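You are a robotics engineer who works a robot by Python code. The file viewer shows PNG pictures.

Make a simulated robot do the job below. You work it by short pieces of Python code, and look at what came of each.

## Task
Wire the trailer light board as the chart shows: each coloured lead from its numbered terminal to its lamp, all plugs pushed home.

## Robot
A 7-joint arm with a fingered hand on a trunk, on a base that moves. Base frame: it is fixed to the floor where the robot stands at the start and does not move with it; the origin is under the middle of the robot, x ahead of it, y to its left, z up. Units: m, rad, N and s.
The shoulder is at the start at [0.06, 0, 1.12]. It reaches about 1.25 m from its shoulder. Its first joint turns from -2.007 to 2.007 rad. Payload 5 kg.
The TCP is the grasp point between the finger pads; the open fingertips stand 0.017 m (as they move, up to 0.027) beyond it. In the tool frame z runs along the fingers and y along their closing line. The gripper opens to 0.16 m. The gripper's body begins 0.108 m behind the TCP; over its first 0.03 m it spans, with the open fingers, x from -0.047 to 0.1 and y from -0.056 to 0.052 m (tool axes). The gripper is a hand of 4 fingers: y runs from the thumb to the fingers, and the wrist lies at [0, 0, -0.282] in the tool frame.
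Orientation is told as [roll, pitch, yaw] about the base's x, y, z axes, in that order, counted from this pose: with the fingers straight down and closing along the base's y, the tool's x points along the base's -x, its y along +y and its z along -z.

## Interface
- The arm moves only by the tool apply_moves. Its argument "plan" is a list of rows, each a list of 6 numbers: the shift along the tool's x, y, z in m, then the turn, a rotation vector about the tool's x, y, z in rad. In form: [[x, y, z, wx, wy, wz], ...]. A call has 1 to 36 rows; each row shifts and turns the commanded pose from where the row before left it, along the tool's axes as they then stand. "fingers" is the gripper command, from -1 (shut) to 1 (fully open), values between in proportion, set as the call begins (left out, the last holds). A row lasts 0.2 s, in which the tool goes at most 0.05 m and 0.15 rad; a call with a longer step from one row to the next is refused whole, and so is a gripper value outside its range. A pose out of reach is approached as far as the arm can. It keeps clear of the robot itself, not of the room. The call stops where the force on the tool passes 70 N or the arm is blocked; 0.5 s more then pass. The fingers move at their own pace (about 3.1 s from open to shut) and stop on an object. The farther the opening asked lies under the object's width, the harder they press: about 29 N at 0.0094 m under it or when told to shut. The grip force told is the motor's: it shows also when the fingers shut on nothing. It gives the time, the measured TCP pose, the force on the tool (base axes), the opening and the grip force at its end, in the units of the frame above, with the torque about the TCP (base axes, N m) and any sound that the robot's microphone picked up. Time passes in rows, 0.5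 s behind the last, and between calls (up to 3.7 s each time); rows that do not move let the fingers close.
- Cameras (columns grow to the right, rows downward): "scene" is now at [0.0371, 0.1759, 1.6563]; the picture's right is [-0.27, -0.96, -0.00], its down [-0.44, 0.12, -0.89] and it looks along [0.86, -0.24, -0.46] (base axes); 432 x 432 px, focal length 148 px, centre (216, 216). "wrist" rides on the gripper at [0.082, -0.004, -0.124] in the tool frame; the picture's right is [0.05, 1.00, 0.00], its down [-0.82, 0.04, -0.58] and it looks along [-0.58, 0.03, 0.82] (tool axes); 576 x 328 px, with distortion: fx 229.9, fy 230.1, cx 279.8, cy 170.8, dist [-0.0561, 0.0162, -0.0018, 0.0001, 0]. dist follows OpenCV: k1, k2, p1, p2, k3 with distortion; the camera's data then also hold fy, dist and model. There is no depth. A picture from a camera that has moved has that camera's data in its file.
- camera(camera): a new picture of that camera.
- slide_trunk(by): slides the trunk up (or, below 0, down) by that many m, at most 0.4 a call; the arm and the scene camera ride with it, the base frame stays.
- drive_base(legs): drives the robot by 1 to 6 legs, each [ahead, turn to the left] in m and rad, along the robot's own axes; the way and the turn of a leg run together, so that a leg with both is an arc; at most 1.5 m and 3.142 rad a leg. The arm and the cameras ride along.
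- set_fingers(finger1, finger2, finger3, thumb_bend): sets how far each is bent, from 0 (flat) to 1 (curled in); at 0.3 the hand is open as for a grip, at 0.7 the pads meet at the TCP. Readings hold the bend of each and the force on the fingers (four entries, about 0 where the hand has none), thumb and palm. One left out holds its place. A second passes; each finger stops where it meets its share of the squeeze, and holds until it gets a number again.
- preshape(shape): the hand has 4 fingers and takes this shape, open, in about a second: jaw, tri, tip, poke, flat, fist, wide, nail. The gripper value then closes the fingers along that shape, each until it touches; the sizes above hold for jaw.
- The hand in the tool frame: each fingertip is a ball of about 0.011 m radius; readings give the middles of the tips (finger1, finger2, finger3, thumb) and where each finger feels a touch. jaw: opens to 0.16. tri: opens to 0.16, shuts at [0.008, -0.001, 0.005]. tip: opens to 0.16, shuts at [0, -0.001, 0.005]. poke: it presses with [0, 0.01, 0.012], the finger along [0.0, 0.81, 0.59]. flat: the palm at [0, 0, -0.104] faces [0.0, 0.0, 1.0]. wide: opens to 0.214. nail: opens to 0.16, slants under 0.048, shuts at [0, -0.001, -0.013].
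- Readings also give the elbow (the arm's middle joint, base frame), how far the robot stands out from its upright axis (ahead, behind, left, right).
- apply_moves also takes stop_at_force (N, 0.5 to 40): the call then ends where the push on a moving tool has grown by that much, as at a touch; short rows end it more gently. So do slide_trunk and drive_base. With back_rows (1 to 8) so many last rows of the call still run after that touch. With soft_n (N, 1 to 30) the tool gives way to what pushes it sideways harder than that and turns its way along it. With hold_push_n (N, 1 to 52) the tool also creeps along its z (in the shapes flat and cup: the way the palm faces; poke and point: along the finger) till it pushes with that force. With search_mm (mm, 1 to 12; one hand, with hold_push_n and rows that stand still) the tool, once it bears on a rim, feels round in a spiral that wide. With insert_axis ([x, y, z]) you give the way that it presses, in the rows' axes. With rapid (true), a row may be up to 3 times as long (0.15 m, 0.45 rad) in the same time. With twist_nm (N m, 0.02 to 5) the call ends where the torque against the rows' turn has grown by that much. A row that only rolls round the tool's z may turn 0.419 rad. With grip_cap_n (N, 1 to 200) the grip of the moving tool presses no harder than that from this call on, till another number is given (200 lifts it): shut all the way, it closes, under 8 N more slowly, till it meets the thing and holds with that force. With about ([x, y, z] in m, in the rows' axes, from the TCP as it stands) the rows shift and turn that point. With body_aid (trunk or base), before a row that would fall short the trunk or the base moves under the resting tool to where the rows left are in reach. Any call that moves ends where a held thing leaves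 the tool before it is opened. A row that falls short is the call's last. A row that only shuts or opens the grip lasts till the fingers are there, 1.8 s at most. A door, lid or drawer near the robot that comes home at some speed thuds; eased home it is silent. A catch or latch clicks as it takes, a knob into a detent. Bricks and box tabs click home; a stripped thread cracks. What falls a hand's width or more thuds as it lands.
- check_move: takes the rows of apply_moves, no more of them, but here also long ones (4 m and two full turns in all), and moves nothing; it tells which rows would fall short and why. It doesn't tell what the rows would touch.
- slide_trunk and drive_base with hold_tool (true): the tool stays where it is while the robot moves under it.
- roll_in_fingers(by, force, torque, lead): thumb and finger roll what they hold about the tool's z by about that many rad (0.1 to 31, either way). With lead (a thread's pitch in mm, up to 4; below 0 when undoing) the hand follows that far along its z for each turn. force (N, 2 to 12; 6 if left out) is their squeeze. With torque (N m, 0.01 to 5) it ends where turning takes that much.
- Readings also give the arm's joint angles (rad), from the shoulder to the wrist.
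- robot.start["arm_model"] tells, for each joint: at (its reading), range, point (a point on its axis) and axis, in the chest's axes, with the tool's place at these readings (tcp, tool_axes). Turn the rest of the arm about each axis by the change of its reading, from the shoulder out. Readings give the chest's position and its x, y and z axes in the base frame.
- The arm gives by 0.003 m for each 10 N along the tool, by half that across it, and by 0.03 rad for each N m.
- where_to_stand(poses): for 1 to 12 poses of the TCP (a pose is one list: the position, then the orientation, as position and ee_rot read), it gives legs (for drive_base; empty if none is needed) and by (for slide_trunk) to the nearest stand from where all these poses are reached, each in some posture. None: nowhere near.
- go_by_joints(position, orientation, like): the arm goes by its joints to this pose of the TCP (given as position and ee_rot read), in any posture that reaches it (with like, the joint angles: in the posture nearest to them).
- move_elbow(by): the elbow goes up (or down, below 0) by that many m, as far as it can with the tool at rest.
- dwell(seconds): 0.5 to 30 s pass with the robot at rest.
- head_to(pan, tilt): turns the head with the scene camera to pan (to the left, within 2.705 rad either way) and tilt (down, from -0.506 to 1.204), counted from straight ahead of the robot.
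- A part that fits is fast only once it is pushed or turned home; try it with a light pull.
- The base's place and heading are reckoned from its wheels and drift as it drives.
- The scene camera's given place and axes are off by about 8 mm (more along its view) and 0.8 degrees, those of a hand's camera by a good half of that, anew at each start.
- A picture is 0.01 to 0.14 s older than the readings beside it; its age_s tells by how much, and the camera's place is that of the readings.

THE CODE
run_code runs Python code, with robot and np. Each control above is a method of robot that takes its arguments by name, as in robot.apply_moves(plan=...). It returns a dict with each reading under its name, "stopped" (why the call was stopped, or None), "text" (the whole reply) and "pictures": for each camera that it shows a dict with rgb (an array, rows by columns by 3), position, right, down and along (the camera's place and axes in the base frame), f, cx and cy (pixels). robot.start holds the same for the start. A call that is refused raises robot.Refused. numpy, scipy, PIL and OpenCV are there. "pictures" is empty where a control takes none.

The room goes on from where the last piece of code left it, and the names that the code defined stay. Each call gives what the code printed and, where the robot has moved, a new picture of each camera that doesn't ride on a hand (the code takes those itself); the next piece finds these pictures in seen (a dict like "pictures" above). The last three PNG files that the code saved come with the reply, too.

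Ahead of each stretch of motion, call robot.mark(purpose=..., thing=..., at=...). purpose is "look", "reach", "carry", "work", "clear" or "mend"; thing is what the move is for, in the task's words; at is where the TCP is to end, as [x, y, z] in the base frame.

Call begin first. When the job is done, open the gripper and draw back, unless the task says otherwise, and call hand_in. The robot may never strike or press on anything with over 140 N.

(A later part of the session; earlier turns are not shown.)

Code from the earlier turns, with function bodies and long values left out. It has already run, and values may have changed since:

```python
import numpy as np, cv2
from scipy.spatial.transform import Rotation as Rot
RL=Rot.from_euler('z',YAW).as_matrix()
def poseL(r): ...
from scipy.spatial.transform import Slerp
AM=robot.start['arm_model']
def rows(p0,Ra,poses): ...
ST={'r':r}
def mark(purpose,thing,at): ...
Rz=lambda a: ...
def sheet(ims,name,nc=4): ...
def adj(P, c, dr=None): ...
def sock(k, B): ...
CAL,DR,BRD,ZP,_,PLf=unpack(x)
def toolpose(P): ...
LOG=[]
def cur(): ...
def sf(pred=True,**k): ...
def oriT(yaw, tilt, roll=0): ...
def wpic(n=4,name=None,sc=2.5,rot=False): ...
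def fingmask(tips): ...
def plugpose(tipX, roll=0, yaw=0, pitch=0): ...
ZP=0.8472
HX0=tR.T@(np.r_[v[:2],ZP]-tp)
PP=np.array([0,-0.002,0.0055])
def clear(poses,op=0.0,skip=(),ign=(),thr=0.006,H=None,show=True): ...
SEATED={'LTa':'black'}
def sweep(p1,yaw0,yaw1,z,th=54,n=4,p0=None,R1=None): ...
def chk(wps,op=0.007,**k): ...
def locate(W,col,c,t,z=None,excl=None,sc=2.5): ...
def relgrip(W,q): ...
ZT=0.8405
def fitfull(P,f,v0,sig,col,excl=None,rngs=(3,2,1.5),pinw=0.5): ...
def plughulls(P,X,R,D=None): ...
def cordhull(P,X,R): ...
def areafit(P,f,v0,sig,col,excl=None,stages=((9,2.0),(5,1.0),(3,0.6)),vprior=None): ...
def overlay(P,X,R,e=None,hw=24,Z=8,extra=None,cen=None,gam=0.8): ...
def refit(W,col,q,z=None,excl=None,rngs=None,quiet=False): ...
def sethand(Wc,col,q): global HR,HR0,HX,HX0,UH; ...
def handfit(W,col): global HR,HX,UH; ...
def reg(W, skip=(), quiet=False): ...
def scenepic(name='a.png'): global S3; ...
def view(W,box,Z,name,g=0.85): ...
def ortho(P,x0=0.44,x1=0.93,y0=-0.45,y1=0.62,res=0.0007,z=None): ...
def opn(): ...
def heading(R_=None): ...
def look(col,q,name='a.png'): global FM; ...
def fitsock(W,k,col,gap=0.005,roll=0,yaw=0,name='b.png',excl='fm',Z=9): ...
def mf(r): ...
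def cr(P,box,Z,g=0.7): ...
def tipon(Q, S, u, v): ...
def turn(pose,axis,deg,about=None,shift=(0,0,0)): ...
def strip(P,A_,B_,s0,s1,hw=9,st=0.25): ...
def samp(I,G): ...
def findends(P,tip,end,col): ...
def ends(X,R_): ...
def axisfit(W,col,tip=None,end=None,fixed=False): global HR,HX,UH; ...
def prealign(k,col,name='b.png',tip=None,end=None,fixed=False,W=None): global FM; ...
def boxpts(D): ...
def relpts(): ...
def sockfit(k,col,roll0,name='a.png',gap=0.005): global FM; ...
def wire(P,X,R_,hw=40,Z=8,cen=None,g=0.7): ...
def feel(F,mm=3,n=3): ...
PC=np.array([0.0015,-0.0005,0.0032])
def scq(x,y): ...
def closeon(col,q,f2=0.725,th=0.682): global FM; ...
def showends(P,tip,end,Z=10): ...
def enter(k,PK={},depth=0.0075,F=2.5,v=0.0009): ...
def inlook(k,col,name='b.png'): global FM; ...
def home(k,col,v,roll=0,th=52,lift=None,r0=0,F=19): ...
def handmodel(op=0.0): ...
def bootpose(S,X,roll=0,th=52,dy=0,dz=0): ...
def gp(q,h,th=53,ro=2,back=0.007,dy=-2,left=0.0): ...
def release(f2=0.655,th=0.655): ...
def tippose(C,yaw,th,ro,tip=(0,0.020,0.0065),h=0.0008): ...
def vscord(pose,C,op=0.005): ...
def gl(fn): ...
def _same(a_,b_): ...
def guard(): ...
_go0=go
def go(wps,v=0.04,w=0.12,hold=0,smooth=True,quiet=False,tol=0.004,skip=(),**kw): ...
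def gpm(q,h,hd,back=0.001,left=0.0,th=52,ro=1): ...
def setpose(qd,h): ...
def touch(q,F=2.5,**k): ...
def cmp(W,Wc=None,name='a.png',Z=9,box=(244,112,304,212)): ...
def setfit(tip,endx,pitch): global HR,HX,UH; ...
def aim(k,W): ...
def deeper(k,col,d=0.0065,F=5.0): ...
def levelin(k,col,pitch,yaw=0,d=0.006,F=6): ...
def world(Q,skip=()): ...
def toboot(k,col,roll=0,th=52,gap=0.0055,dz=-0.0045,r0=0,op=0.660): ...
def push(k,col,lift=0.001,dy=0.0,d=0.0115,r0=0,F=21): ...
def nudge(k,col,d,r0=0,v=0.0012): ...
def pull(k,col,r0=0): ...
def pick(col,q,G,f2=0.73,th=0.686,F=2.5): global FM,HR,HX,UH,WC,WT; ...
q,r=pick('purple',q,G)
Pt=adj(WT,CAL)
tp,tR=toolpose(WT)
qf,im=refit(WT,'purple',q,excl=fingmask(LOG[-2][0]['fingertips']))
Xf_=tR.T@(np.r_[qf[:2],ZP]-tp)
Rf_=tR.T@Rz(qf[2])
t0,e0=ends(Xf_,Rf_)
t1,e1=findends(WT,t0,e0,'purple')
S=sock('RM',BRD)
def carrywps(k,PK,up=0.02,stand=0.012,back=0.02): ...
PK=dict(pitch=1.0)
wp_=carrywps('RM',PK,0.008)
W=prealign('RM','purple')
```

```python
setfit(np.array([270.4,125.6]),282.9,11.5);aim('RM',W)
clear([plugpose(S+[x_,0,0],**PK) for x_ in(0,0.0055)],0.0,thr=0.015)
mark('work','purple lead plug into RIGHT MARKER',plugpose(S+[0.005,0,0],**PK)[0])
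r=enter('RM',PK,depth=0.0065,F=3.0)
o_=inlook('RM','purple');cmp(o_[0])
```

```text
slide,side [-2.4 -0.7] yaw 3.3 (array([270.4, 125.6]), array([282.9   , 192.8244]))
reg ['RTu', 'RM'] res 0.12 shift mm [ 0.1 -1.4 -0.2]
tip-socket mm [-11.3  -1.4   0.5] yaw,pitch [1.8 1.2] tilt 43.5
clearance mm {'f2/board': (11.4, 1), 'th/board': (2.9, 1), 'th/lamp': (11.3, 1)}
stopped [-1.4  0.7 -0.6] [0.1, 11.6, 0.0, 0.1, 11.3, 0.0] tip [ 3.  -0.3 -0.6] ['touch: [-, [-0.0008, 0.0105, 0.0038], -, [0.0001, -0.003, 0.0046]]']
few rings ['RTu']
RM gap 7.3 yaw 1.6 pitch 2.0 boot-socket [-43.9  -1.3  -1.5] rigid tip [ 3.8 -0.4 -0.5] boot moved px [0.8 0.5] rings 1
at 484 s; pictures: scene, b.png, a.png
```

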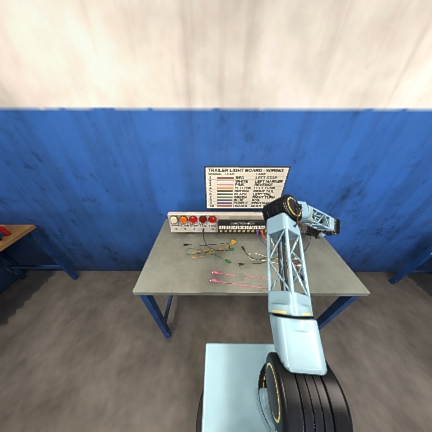

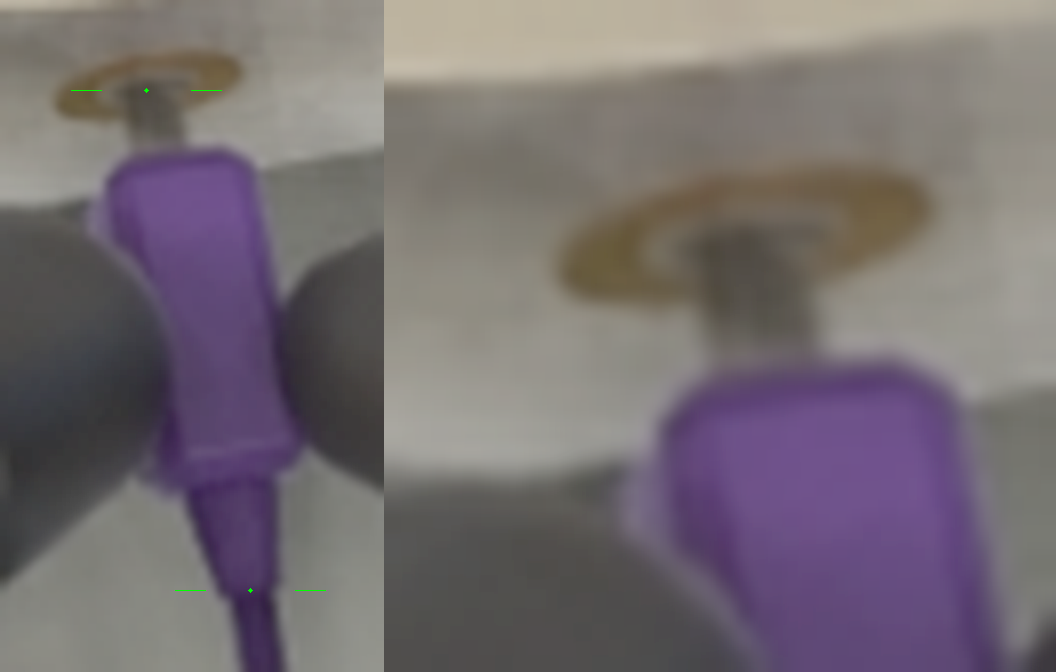

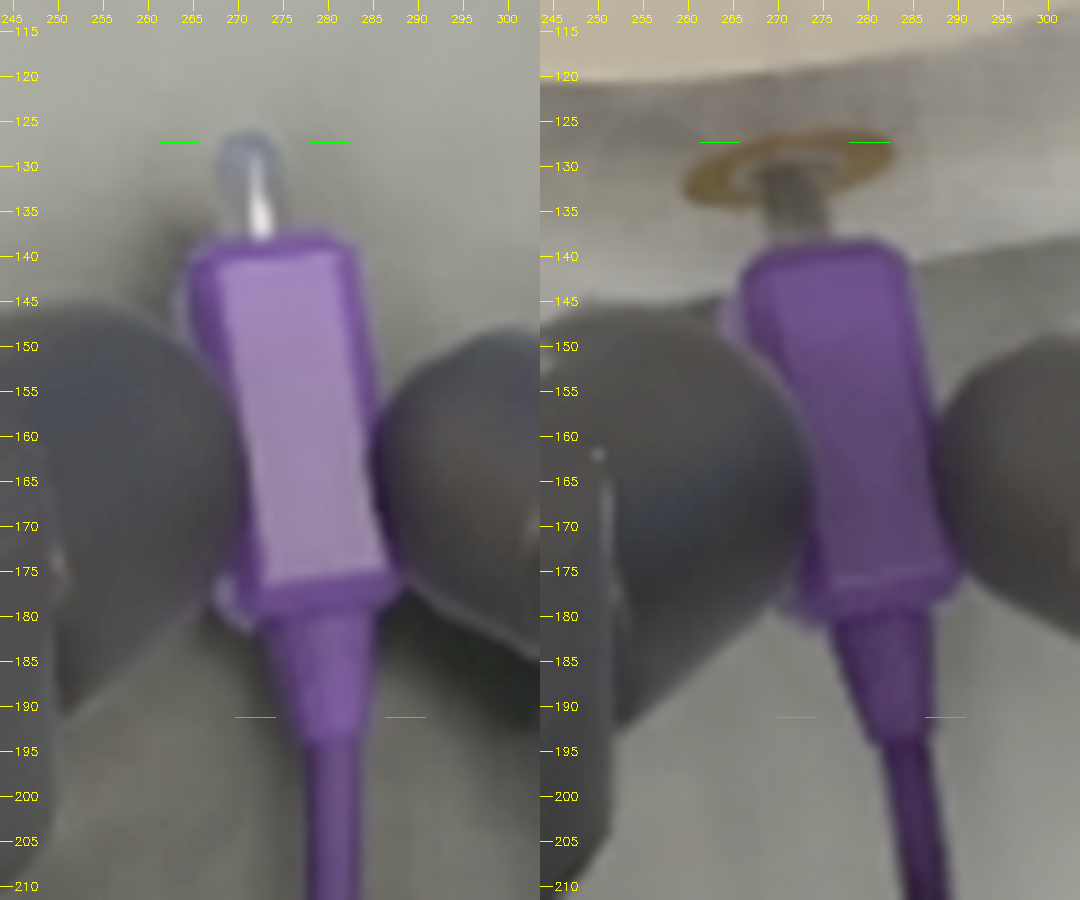

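```python
r=levelin('RM','purple',1.0,-1.0,0.0065,7)
```

```text
stopped [-2.5 -0.1  0.3] [0.0, 11.7, 0.0, 0.0, 11.4, 0.0] ['touch: [-, [-0.0008, 0.0119, 0.0048], -, [0.0003, -0.0021, 0.0048]]']
few rings ['RTu']
RM gap 5.4 yaw 1.0 pitch 0.2 boot-socket [-42.   -0.8  -0.2] rigid tip [ 6.6  0.2 -0. ] boot moved px [2.6 1.4] rings 1
at 486 s; pictures: scene, b.png, a.png
```

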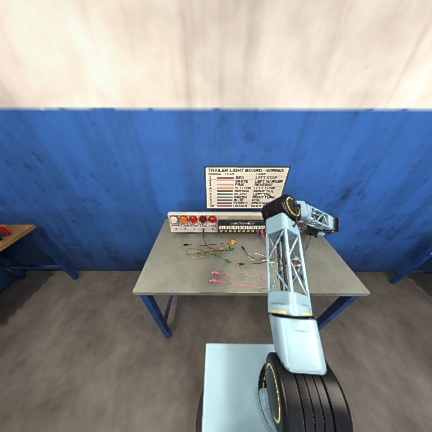

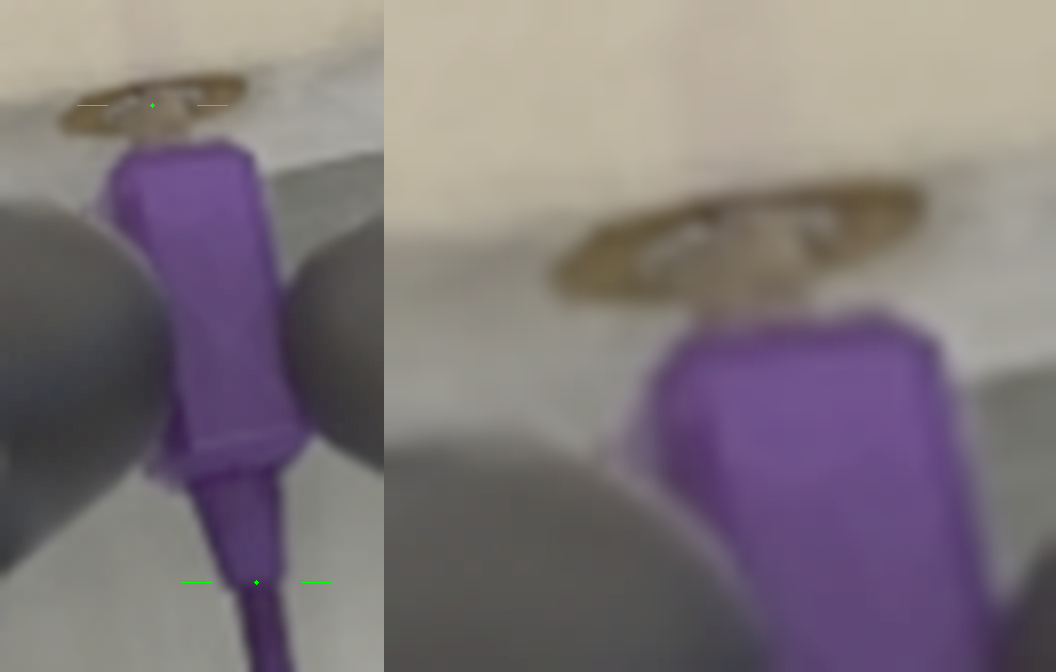

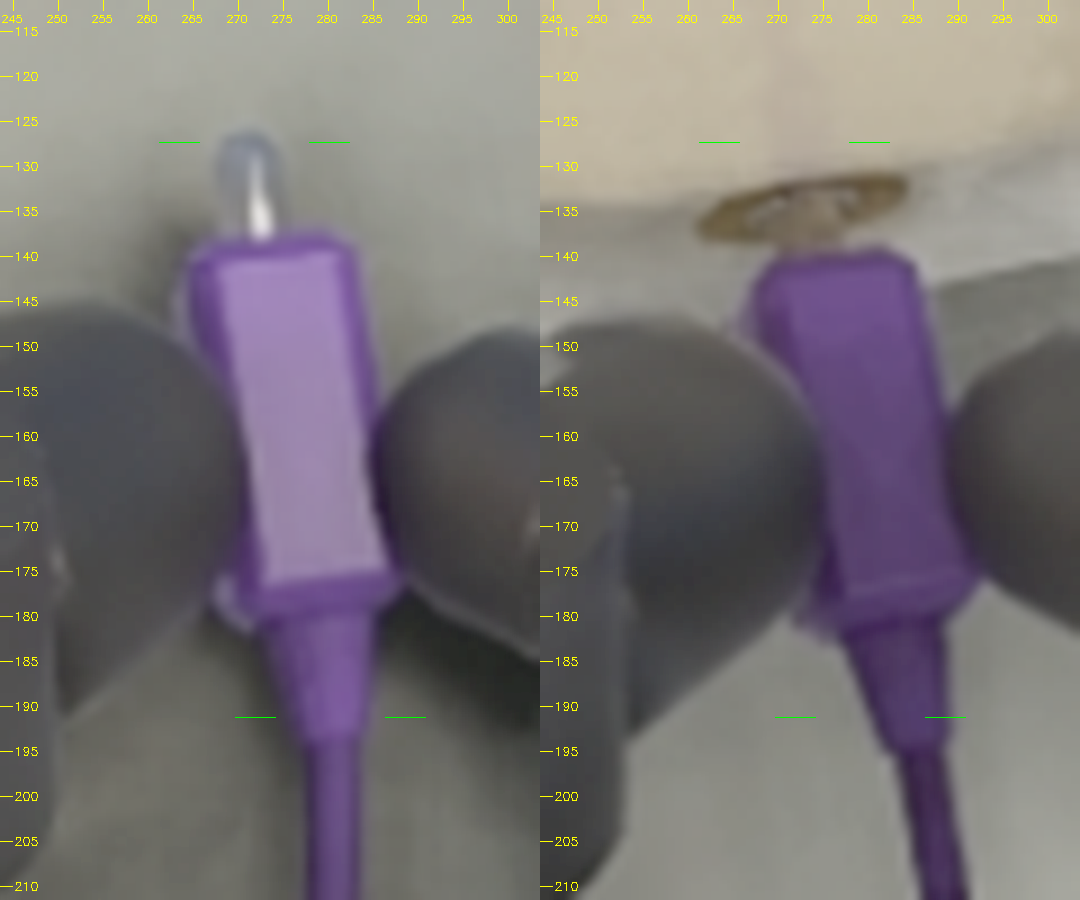

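```python
def toboot(k,col,roll=0,th=52,gap=0.0055,dz=-0.0055,r0=0):
    S_=sock(k,BRD);tt=ST['r']['fingertips'];f2=min(0.66,0.655-(tt[1][1]+0.0052-0.0197)/0.205);tb=min(0.66,0.655-(-tt[3][1]+0.0052-0.0227)/0.2)
    r=release(f2,tb);bp=bootpose(S_,-(gap+0.0345),roll,th,dz=dz)
    p0,R_=cur();mid=(p0+(bp[0]-p0)*[0.65,0.5,0.3],Slerp([0,1],Rot.from_matrix([R_,bp[1]]))(0.6).as_matrix())
    r=go([mid,bp],v=0.007,w=0.07,quiet=True,grip_cap_n=26,tol=0.007);print((np.array(r['force'])@RL).round(1),r['finger forces'],round(f2,3),round(tb,3))
    return sockfit(k,col,r0,gap=gap)
v=toboot('RM','purple',roll=0,gap=0.0054,dz=-0.0058,r0=0)
```

```text
[ 0.5 -0.1 -0.3] [0.1, 0.0, 0.1, 0.0, 0.0, 0.0] 0.634 0.66
few rings ['RTu']
RM gap 6.3 yaw,pitch,roll [-1.3  0.2 14.1] side -0.3 rms 0.08 dil -0.05 PC-S [-39.   -0.6  -6. ] rings 1
at 490 s; pictures: scene, a.png
```

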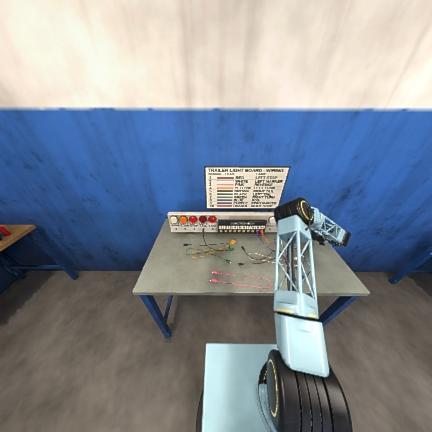

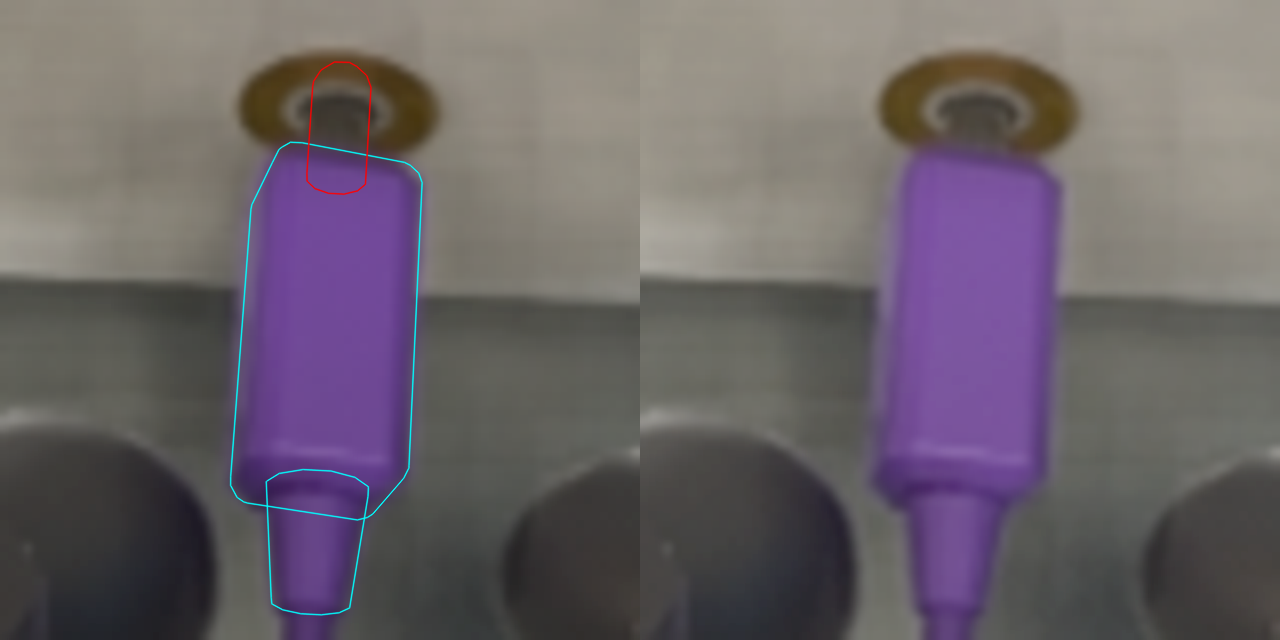

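```python
def push(k,col,lift=0.004,dy=0.0,d=0.0125,r0=0,F=21):
    S_=sock(k,BRD);p0,R_=cur();sh=np.array([0,dy,lift])
    r=go([(p0+sh*0.75+[0.002,0,0],R_),(p0+sh+[0.006,0,0],R_),(p0+sh+[d,0,0],R_)],v=0.0014,smooth=False,stop_at_force=F,quiet=True)
    snap='snap' in r['text'];print('SNAP' if snap else 'no snap',(np.array(r['force'])@RL).round(1),r['finger forces'],bool(r['stopped']),[l for l in r['text'].split('\n') if l.startswith(('touch','heard'))])
    v_=sockfit(k,col,r0,gap=0.0 if snap else 0.003)
    return r,v_,snap
def pull(k,col,r0=0):
    f_=-(np.array(ST['r']['force'])@RL)[0];p1,R1=cur()
    r=_go0([(p1+[-0.0022-f_*0.00037,0,0],R1)],v=0.003,smooth=False,quiet=True);print('pull',(np.array(r['force'])@RL).round(1),r['finger forces'],[l for l in r['text'].split('\n') if l.startswith('heard')])
    v_=sockfit(k,col,r0,gap=0.0);return r,v_
r=sf(finger2=0.745,thumb_bend=0.70)
mark('work','purple lead plug home in RIGHT MARKER',cur()[0]+[0.007,0,0.003])
r,v,snap=push('RM','purple',lift=0.004,r0=10)
```

```text
t 495.1 p [ 0.8664 -0.4929  0.8899] F [-0.9  2.6  0. ] gap 0.1291 grip 7.7 ff [0.0, 6.6, 0.1, 0.1, 8.4, 0.0] q [0.168, 1.14, -0.89, 1.532, 2.072, 1.082, -0.386] stop None ['mean force: [-1.97, -0.52, 0.13]', 'touch: [-, [0.0033, 0.0067, 0.0041], -, [0.0041, -0.0058, 0.0103]]', 'stops so far: 1, the hardest at 83 N']
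   [[0.0302, 0.1258, -0.0167], [-0.0001, 0.0128, 0.0048], [-0.0302, -0.0254, -0.0531], [-0.0002, -0.0126, 0.0048]] [0.0, 0.7, 1.0, 0.72]
SNAP [-17.    4.9  -2.5] [0.1, 9.8, 0.0, 0.0, 17.0, 0.1] False ['touch: [-, [0.0029, 0.0062, 0.0058], -, [0.0034, -0.0064, 0.0095]]', 'heard: snap']
few rings ['RTu']
RM gap 0.7 yaw,pitch,roll [ 3.5 -4.   5.5] side -0.3 rms 0.06 dil 0.24 PC-S [-33.4  -1.   -2.8] rings 1
at 498 s; pictures: scene, a.png
```

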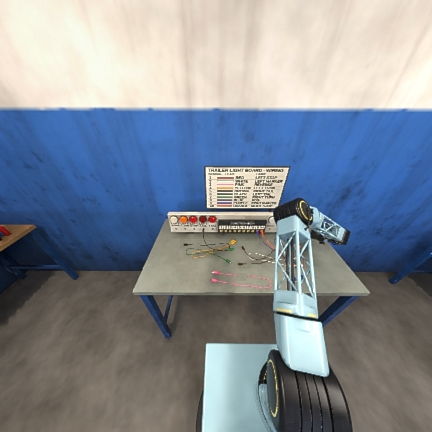

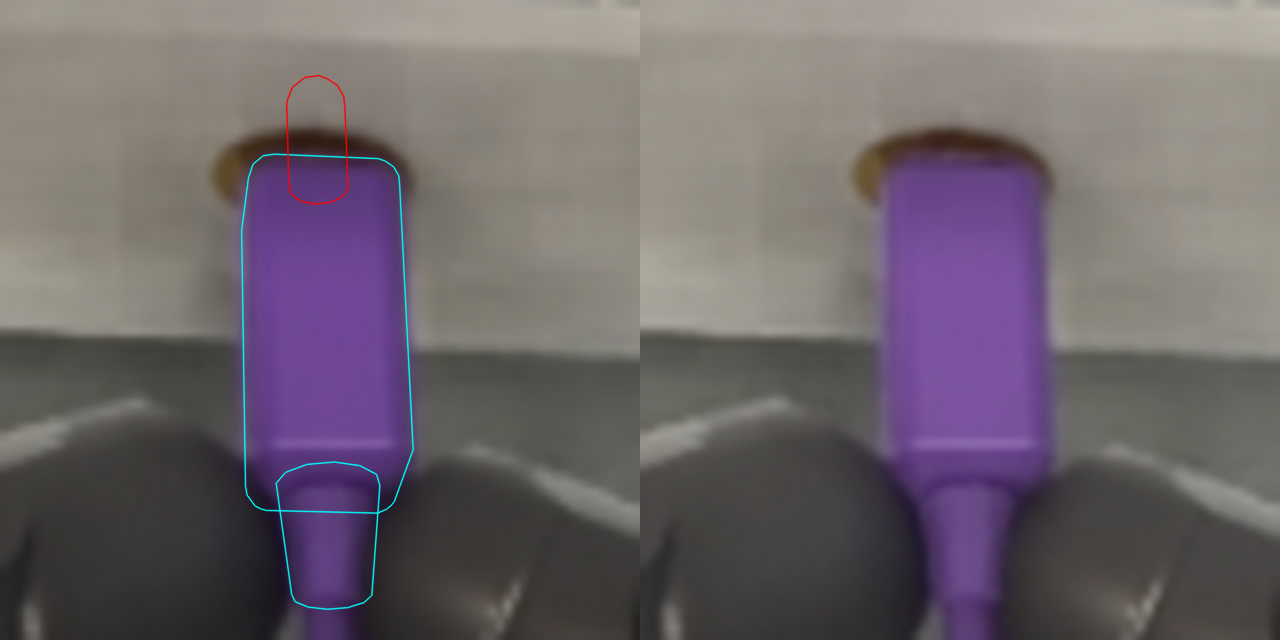

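```python
r,v=pull('RM','purple',5);SEATED['RM']='purple'
def leave(k,col,dest=(-0.03,0,0.06),R_=None):
    pa,Ra_=cur();mark('clear',col+' lead plug in '+k,pa+np.array(dest));r=release(0.655,0.655)
    go([(pa+[-0.006,0.001,0.012],Ra_),(pa+np.array(dest),oriT(heading(),53,0) if R_ is None else R_)],v=0.02,w=0.1,tol=0.008,skip=(k,))
leave('RM','purple',(-0.06,0.03,0.07),oriT(-20,53,0))
W=wpic(6,'w.png');scenepic('s.png')
print([j_['range'] for j_ in AM['joints']] if 'joints' in AM else AM)
```

```text
pull [-1.7  1.5 -1. ] [0.0, 6.1, 0.0, 0.0, 8.2, 0.0] []
few rings ['RTu']
RM gap 0.8 yaw,pitch,roll [ 1.9 -4.2  4.3] side -0.2 rms 0.05 dil 0.25 PC-S [-34.8   0.2  -2.6] rings 1
t 501.3 p [ 0.8099 -0.4617  0.9625] F [-0.1  0.5  0.1] gap 0.1401 grip 0.1 ff [0.0, 0.0, 0.1, 0.0, 0.0, 0.1] q [-0.059, 0.951, -0.981, 1.855, 2.241, 0.834, -0.335] stop None ["joints allow a turn about the tool's z of: [4.538, -3.491]", 'stops so far: 1, the hardest at 83 N']
  est [ 0.8104 -0.4622  0.9625] err [-0.0019  0.0009 -0.0009] 0.0074
{'at': [1.2322, 0.45099, 0.50632, 1.94081, -0.29199, 0.82153, -2.13785], 'range': [[-1.95477, 1.95477], [-0.31416, 2.70526], [-2.56563, 2.56563], [0.03491, 2.56563], [-2.86234, 2.86234], [-2.00713, 2.00713], [-3.00197, 3.00197]], 'point': [[0.06, 0.0001, -0.1], [0.06, 0.0001, 0.0], [0.0817, -0.0615, 0.1348], [0.1633, -0.2302, 0.4329], [0.2715, -0.3139, 0.3628], [0.465, -0.4371, 0.1495], [0.4651, -0.4371, 0.0795]], 'axis': [[0.0, -0.0001, -1.0], [0.9432, 0.3321, 0.0], [0.1447, -0.411, 0.9001], [0.6799, 0.7022, 0.2113], [0.6179, -0.3934, -0.6808], [0.5375, 0.8433, 0.0005], [0.0006, 0.0002, -1.0]], 'slides': [False, False, False, False, False, False, False], 'tcp': [0.4652, -0.4371, -0.1323], 'tool_axes': [[-1.0, 0.0005, -0.0006], [0.0005, 1.0, 0.0002], [0.0006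, 0.0002, -1.0]]}
at 501 s; pictures: scene, a.png, w.png, s.png
```

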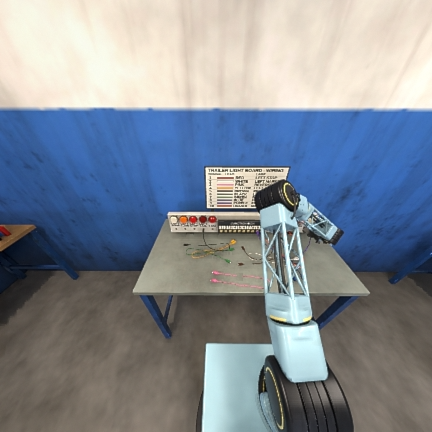

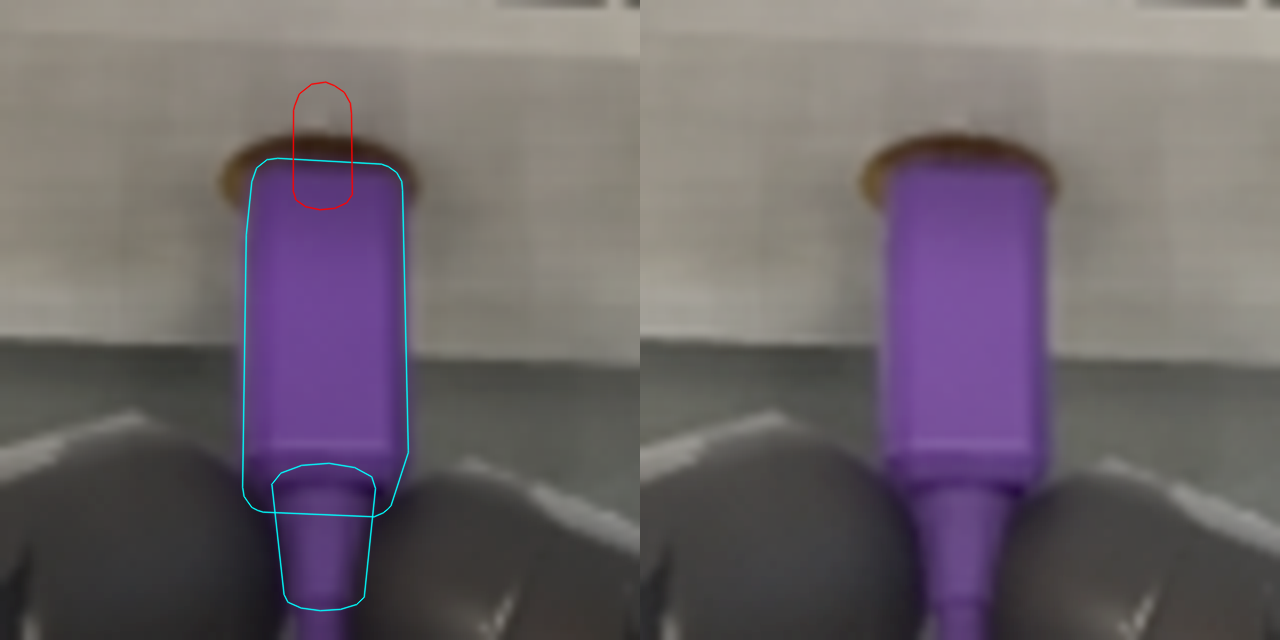

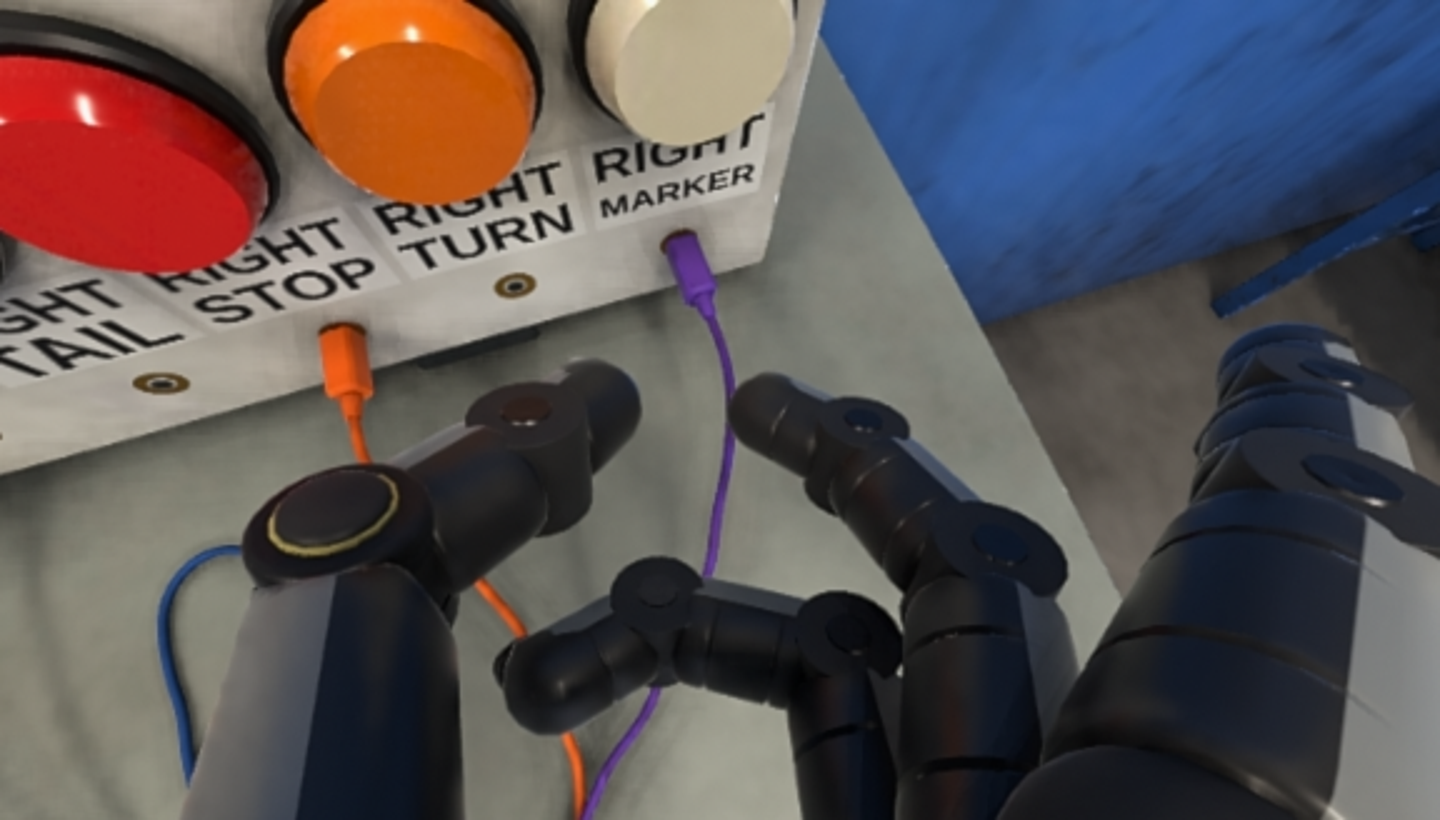

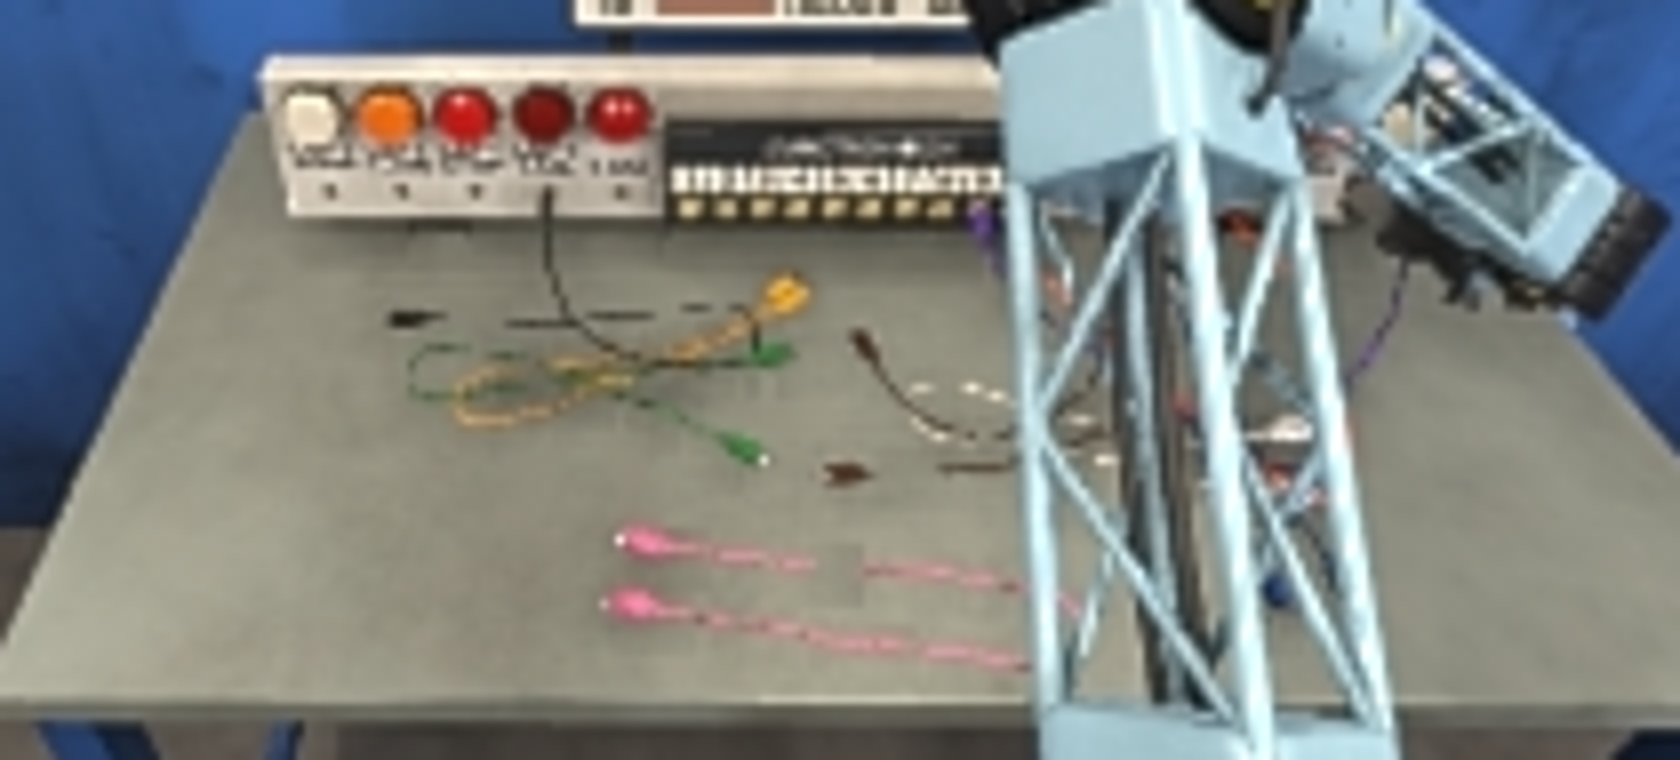

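```python
q=np.array([0.528,-0.255,np.radians(-175)])
G=dict(th=54,ro=2,dy=-3,back=0.007)
P_=gp(q,0.045,**G)
for y1 in(-178,182):
    wp_=sweep(P_[0],-20,y1,0.99,n=8,R1=P_[1]);print(y1);chk(wp_+[gp(q,0,**G)],v=0.045,w=0.14)
```

```text
-178
23 rows every row is in reach
clearance mm {'f2/table': (0.6, 22), 'f3/table': (4.0, 22), 'th/table': (0.3, 22)}
182
29 rows every row is in reach
clearance mm {'f2/table': (0.6, 28), 'f3/table': (4.0, 28), 'th/table': (0.3, 28)}
at 501 s; pictures: scene
```

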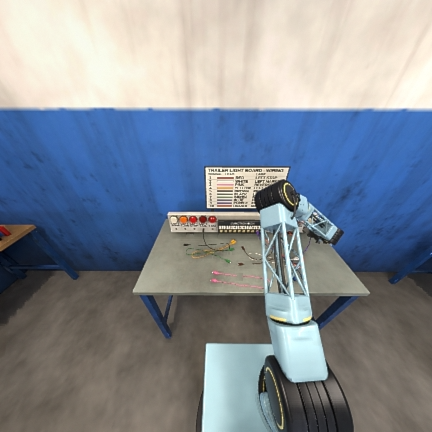

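```python
def chkl(wps,start=None):
    p0,Ra=cur();print(robot.check_move(plan=rows(p0,Ra,wps))['text'].split('\nfingertips')[0][:400])
def PO(x,y,z,hd,tl,ro=0):return np.array([x,y,z]),oriT(hd,tl,ro)
wp_=sweep(P_[0],-20,182,0.99,n=8,R1=P_[1])
LIFT=[PO(.53,-.25,.90,182,55),PO(.53,-.21,.98,168,58),PO(.56,-.10,1.15,120,70),PO(.64,.02,1.35,70,85),PO(.74,.03,1.52,25,97),PO(.82,-.04,1.60,0,100)]
LAY=[PO(.845,-.05,1.53,-5,98),PO(.70,-.03,1.37,-5,85),PO(.66,.08,1.20,0,68),PO(.70,.19,1.04,0,56),PO(.80,.228,.93,-8,50),PO(.865,.228,.905,-10,46)]
chkl(wp_+[gp(q,0,**G)]+LIFT+LAY)
for hd in(-6,-10,-14):
  for ro_ in(0,-10,-20):
    S=sock('FOG',BRD);R_=oriT(hd,45,ro_);print(hd,ro_,end=' ');clear([(S+[-0.0265,0,0.005]-R_@PP,R_)],0,thr=0.012)
    R_=oriT(hd,52,ro_);print('   fork',end=' ');clear([(S+[-0.033,0,-0.002]-R_@PC,R_)],-0.002,thr=0.012)
```

```text
would fall short: row 17, 18, 19, 20, 21 (row 17: the arm would meet the robot's body; short by 0.108 m and 0.105 rad; another posture of the arm reaches the last pose; with body_aid the robot looks for a place from which the rows are in reach)
-6 0 clearance mm {'f1/box': (0.8, 0), 'f2/box': (9.5, 0), 'th/board': (9.9, 0)}
   fork clearance mm {'f1/box': (10.7, 0)}
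-6 -10 clearance mm {'f1/box': (-0.1, 0), 'f2/box': (10.6, 0), 'th/board': (10.0, 0)}
   fork clearance mm {'f1/box': (9.9, 0), 'th/plugs': (6.0, 0)}
-6 -20 clearance mm {'f1/box': (-1.3, 0), 'th/board': (10.2, 0), 'th/plugs': (3.5, 0)}
   fork clearance mm {'f1/box': (8.7, 0), 'th/plugs': (-0.3, 0)}
-10 0 clearance mm {'f1/box': (9.8, 0), 'f2/box': (11.9, 0), 'th/board': (8.7, 0)}
   fork clearance mm {'th/plugs': (11.7, 0)}
-10 -10 clearance mm {'f1/box': (8.3, 0), 'th/board': (8.9, 0)}
   fork clearance mm {'th/plugs': (2.9, 0)}
-10 -20 clearance mm {'f1/box': (6.2, 0), 'th/board': (9.2, 0), 'th/plugs': (2.4, 0)}
   fork clearance mm {'th/plugs': (-4.5, 0)}
-14 0 clearance mm {'th/board': (7.6, 0)}
   fork clearance mm {'th/plugs': (9.9, 0)}
-14 -10 clearance mm {'th/board': (7.9, 0)}
   fork clearance mm {'th/plugs': (0.4, 0)}
-14 -20 clearance mm {'th/board': (8.3, 0), 'th/plugs': (2.0, 0)}
   fork clearance mm {'th/plugs': (-8.2, 0)}
at 501 s; pictures: scene
```

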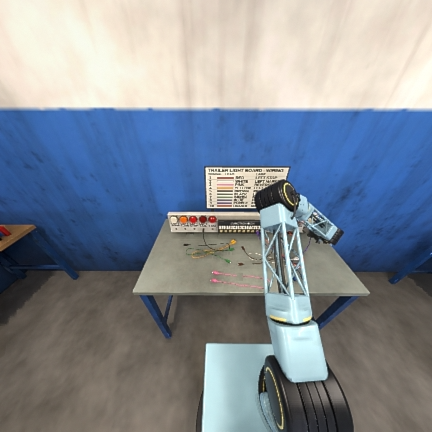

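```python
wpR=sweep(P_[0],-20,-178,0.99,n=8,R1=P_[1])
LIFTR=[PO(.53,-.25,.90,-178,55),PO(.53,-.21,.98,-168,58),PO(.56,-.10,1.15,-120,70),PO(.64,.02,1.35,-70,85),PO(.74,.03,1.52,-25,97),PO(.82,-.04,1.60,0,100)]
for nm,pre in(('L',wp_+[gp(q,0,**G)]+LIFT),('R',wpR+[gp(q,0,**G)]+LIFTR)):
  for X1,t1,X2,t2 in((.70,85,.66,68),(.74,80,.70,62),(.72,70,.68,55),(.76,85,.74,68)):
    LAY=[PO(.845,-.05,1.53,-5,98),PO(X1,-.03,1.37,-5,t1),PO(X2,.08,1.20,0,t2),PO(.72,.19,1.04,0,54),PO(.80,.228,.93,-8,50),PO(.865,.228,.905,-10,46)]
    print(nm,X1,t1,X2,t2,end=' ');chkl(pre+LAY)
```

```text
L 0.7 85 0.66 68 would fall short: row 17, 18, 19, 20, 21 (row 17: the arm would meet the robot's body; short by 0.108 m and 0.105 rad; another posture of the arm reaches the last pose; with body_aid the robot looks for a place from which the rows are in reach)
L 0.74 80 0.7 62 would fall short: row 17, 18, 19, 20, 21 (row 17: the arm would meet the robot's body; short by 0.06 m and 0.087 rad; another posture of the arm reaches the last pose; with body_aid the robot looks for a place from which the rows are in reach)
L 0.72 70 0.68 55 would fall short: row 17, 18, 19, 20, 21 (row 17: the arm would meet the robot's body; short by 0.103 m and 0.244 rad; another posture of the arm reaches the last pose; with body_aid the robot looks for a place from which the rows are in reach)
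L 0.76 85 0.74 68 would fall short: row 18, 19, 20, 21 (row 18: joint 2, 5 at its end (1 is at the shoulder); short by 0.063 m and 0.087 rad; another posture of the arm reaches the last pose; with body_aid the robot looks for a place from which the rows are in reach)
R 0.7 85 0.66 68 every row is in reach
R 0.74 80 0.7 62 every row is in reach
R 0.72 70 0.68 55 every row is in reach
R 0.76 85 0.74 68 every row is in reach
at 501 s; pictures: scene
```

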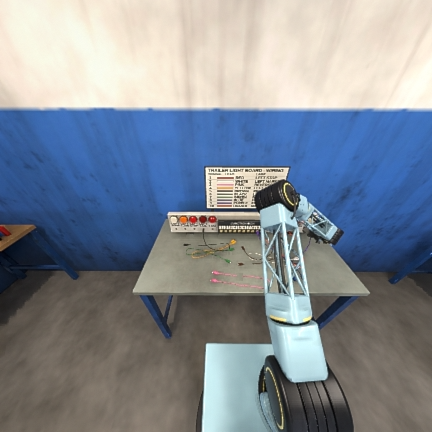

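```python
mark('reach','blue lead plug',gp(q,0,**G)[0])
go(wpR,v=0.04,w=0.14,grip_cap_n=22);W=wpic(4,'w.png');scenepic('s.png')
```

```text
t 506.3 p [ 0.5407 -0.2527  0.9003] F [-0.2 -0.2 -0.2] gap 0.1401 grip 0.0 ff [0.0, 0.1, 0.1, 0.1, 0.0, 0.0] q [0.283, 0.88, -0.068, 1.602, 2.861, -1.555, 1.346] stop None ["joints allow a turn about the tool's z of: [1.571, -4.887]", 'stops so far: 1, the hardest at 83 N']
  est [ 0.5408 -0.252   0.9008] err [ 0.0013 -0.0006 -0.0019] 0.0065
at 506 s; pictures: scene, w.png, s.png
```

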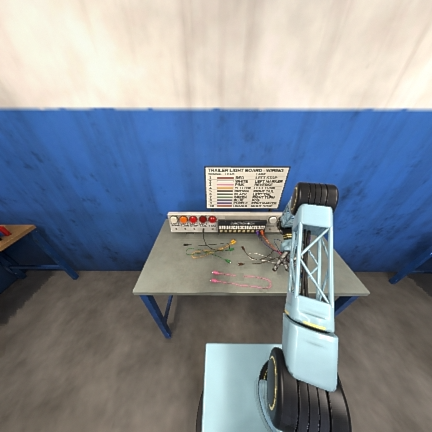

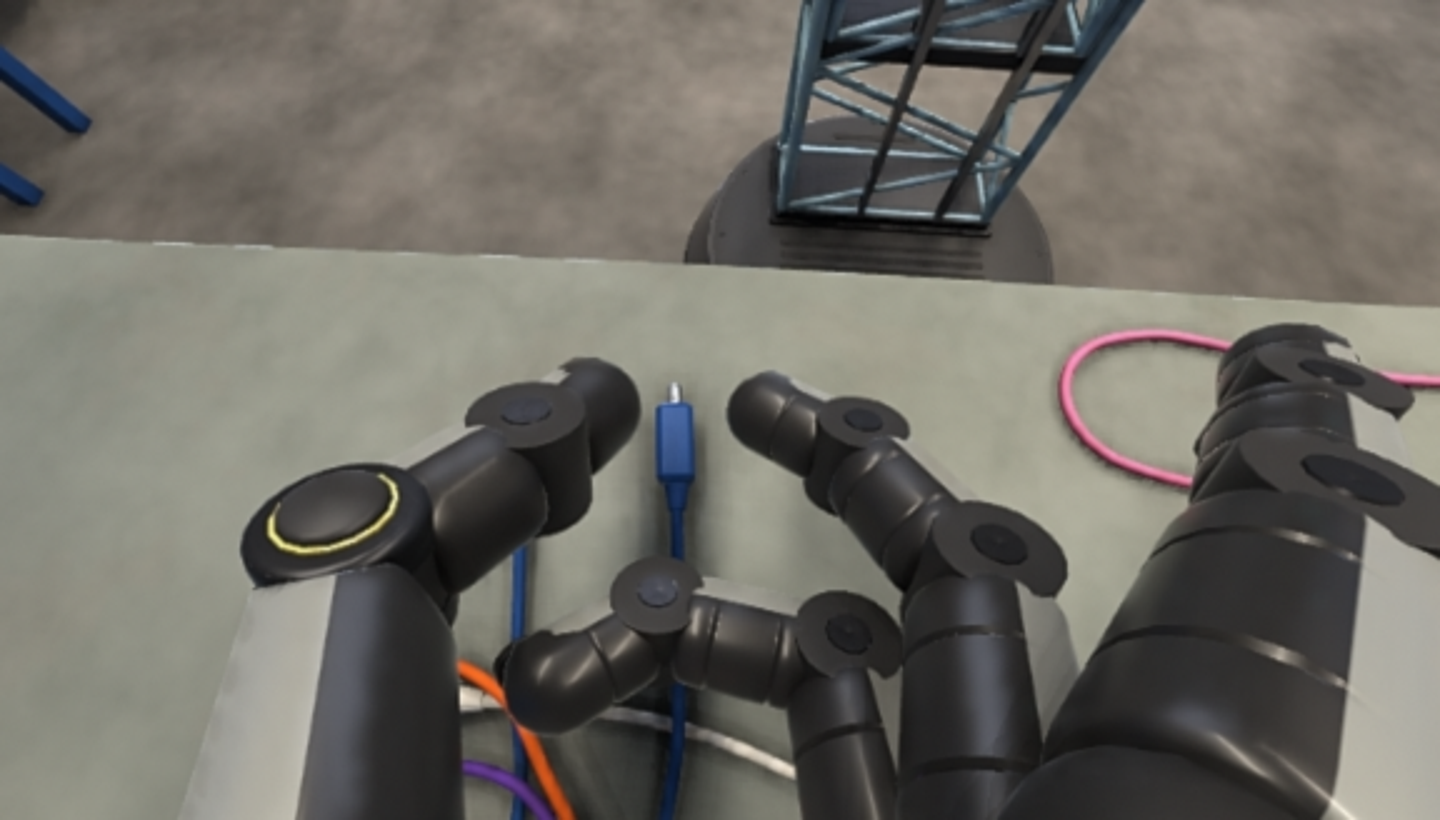

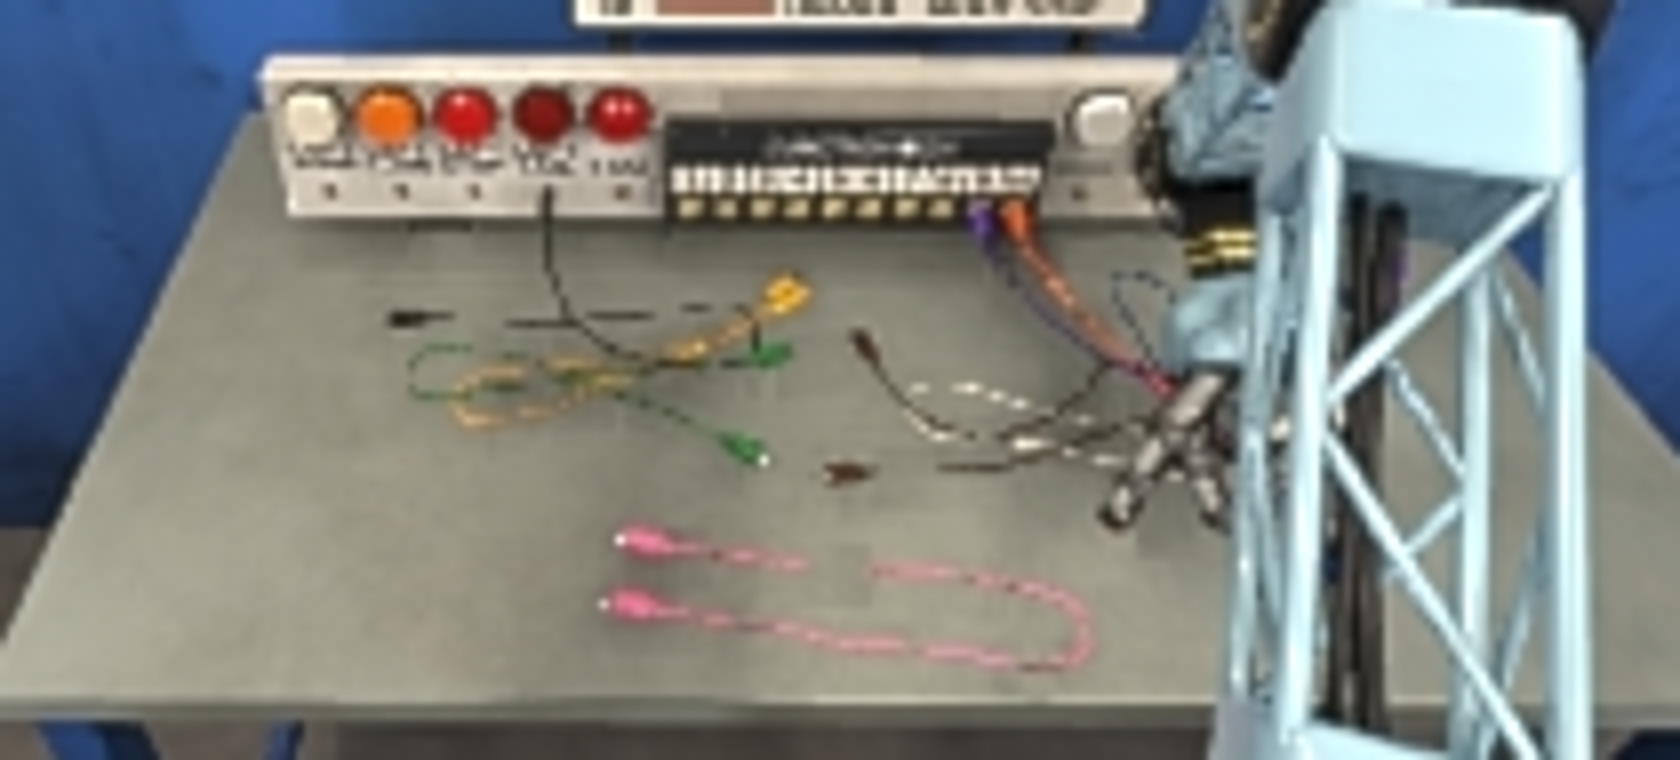

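```python
FM=fingmask(ST['r']['fingertips']);q,im=locate(W,'blue',(675,445),(674,386),excl=FM)
G=dict(th=53.5,ro=2,dy=-4,back=0.0075)
q,r=pick('blue',q,G)
```

```text
blue [ 0.5311 -0.2578] -174.4 rms 0.1 dil 0.25
blue [ 0.5306 -0.2582] -174.7 rms 0.12 dil 0.61
pinch: ahead, left, above table mm [-8.7  0.4 18.9] hand yaw -3.5
touch 13.6 [0.1, 0.1, 0.0, 0.0, 0.0, 0.0] [ 0.8 -0.5  0.8]
t 511.3 p [ 0.5418 -0.2557  0.8581] F [-0.2 -0.5  2. ] gap 0.1312 grip 10.9 ff [0.0, 10.5, 0.1, 0.0, 10.9, 0.0] q [0.503, 0.96, 0.237, 1.581, 2.695, -1.567, 1.525] stop None ['mean force: [0.46, -0.43, 1.68]', 'touch: [-, [-0.0005, 0.0082, 0.0055], -, [0.0001, -0.0059, 0.0064]]', 'stops so far: 1, the hardest at 83 N']
   [[0.0302, 0.1258, -0.0167], [-0.0007, 0.0152, 0.0058], [-0.0302, -0.0254, -0.0531], [-0.0004, -0.0155, 0.0045]] [0.0, 0.68, 1.0, 0.69]
pinch: ahead, left, above table mm [-8.1  2.1 13.9] hand yaw -6.0
blue [ 0.5301 -0.2567] -172.6 rms 0.08 dil 0.7
ends [271.1 126.3] [277.3 190.5] len 64.51 slide,side [-0.8  0.3] yaw,pitch [1.2 0.5]
at 511 s; pictures: scene, a.png
```

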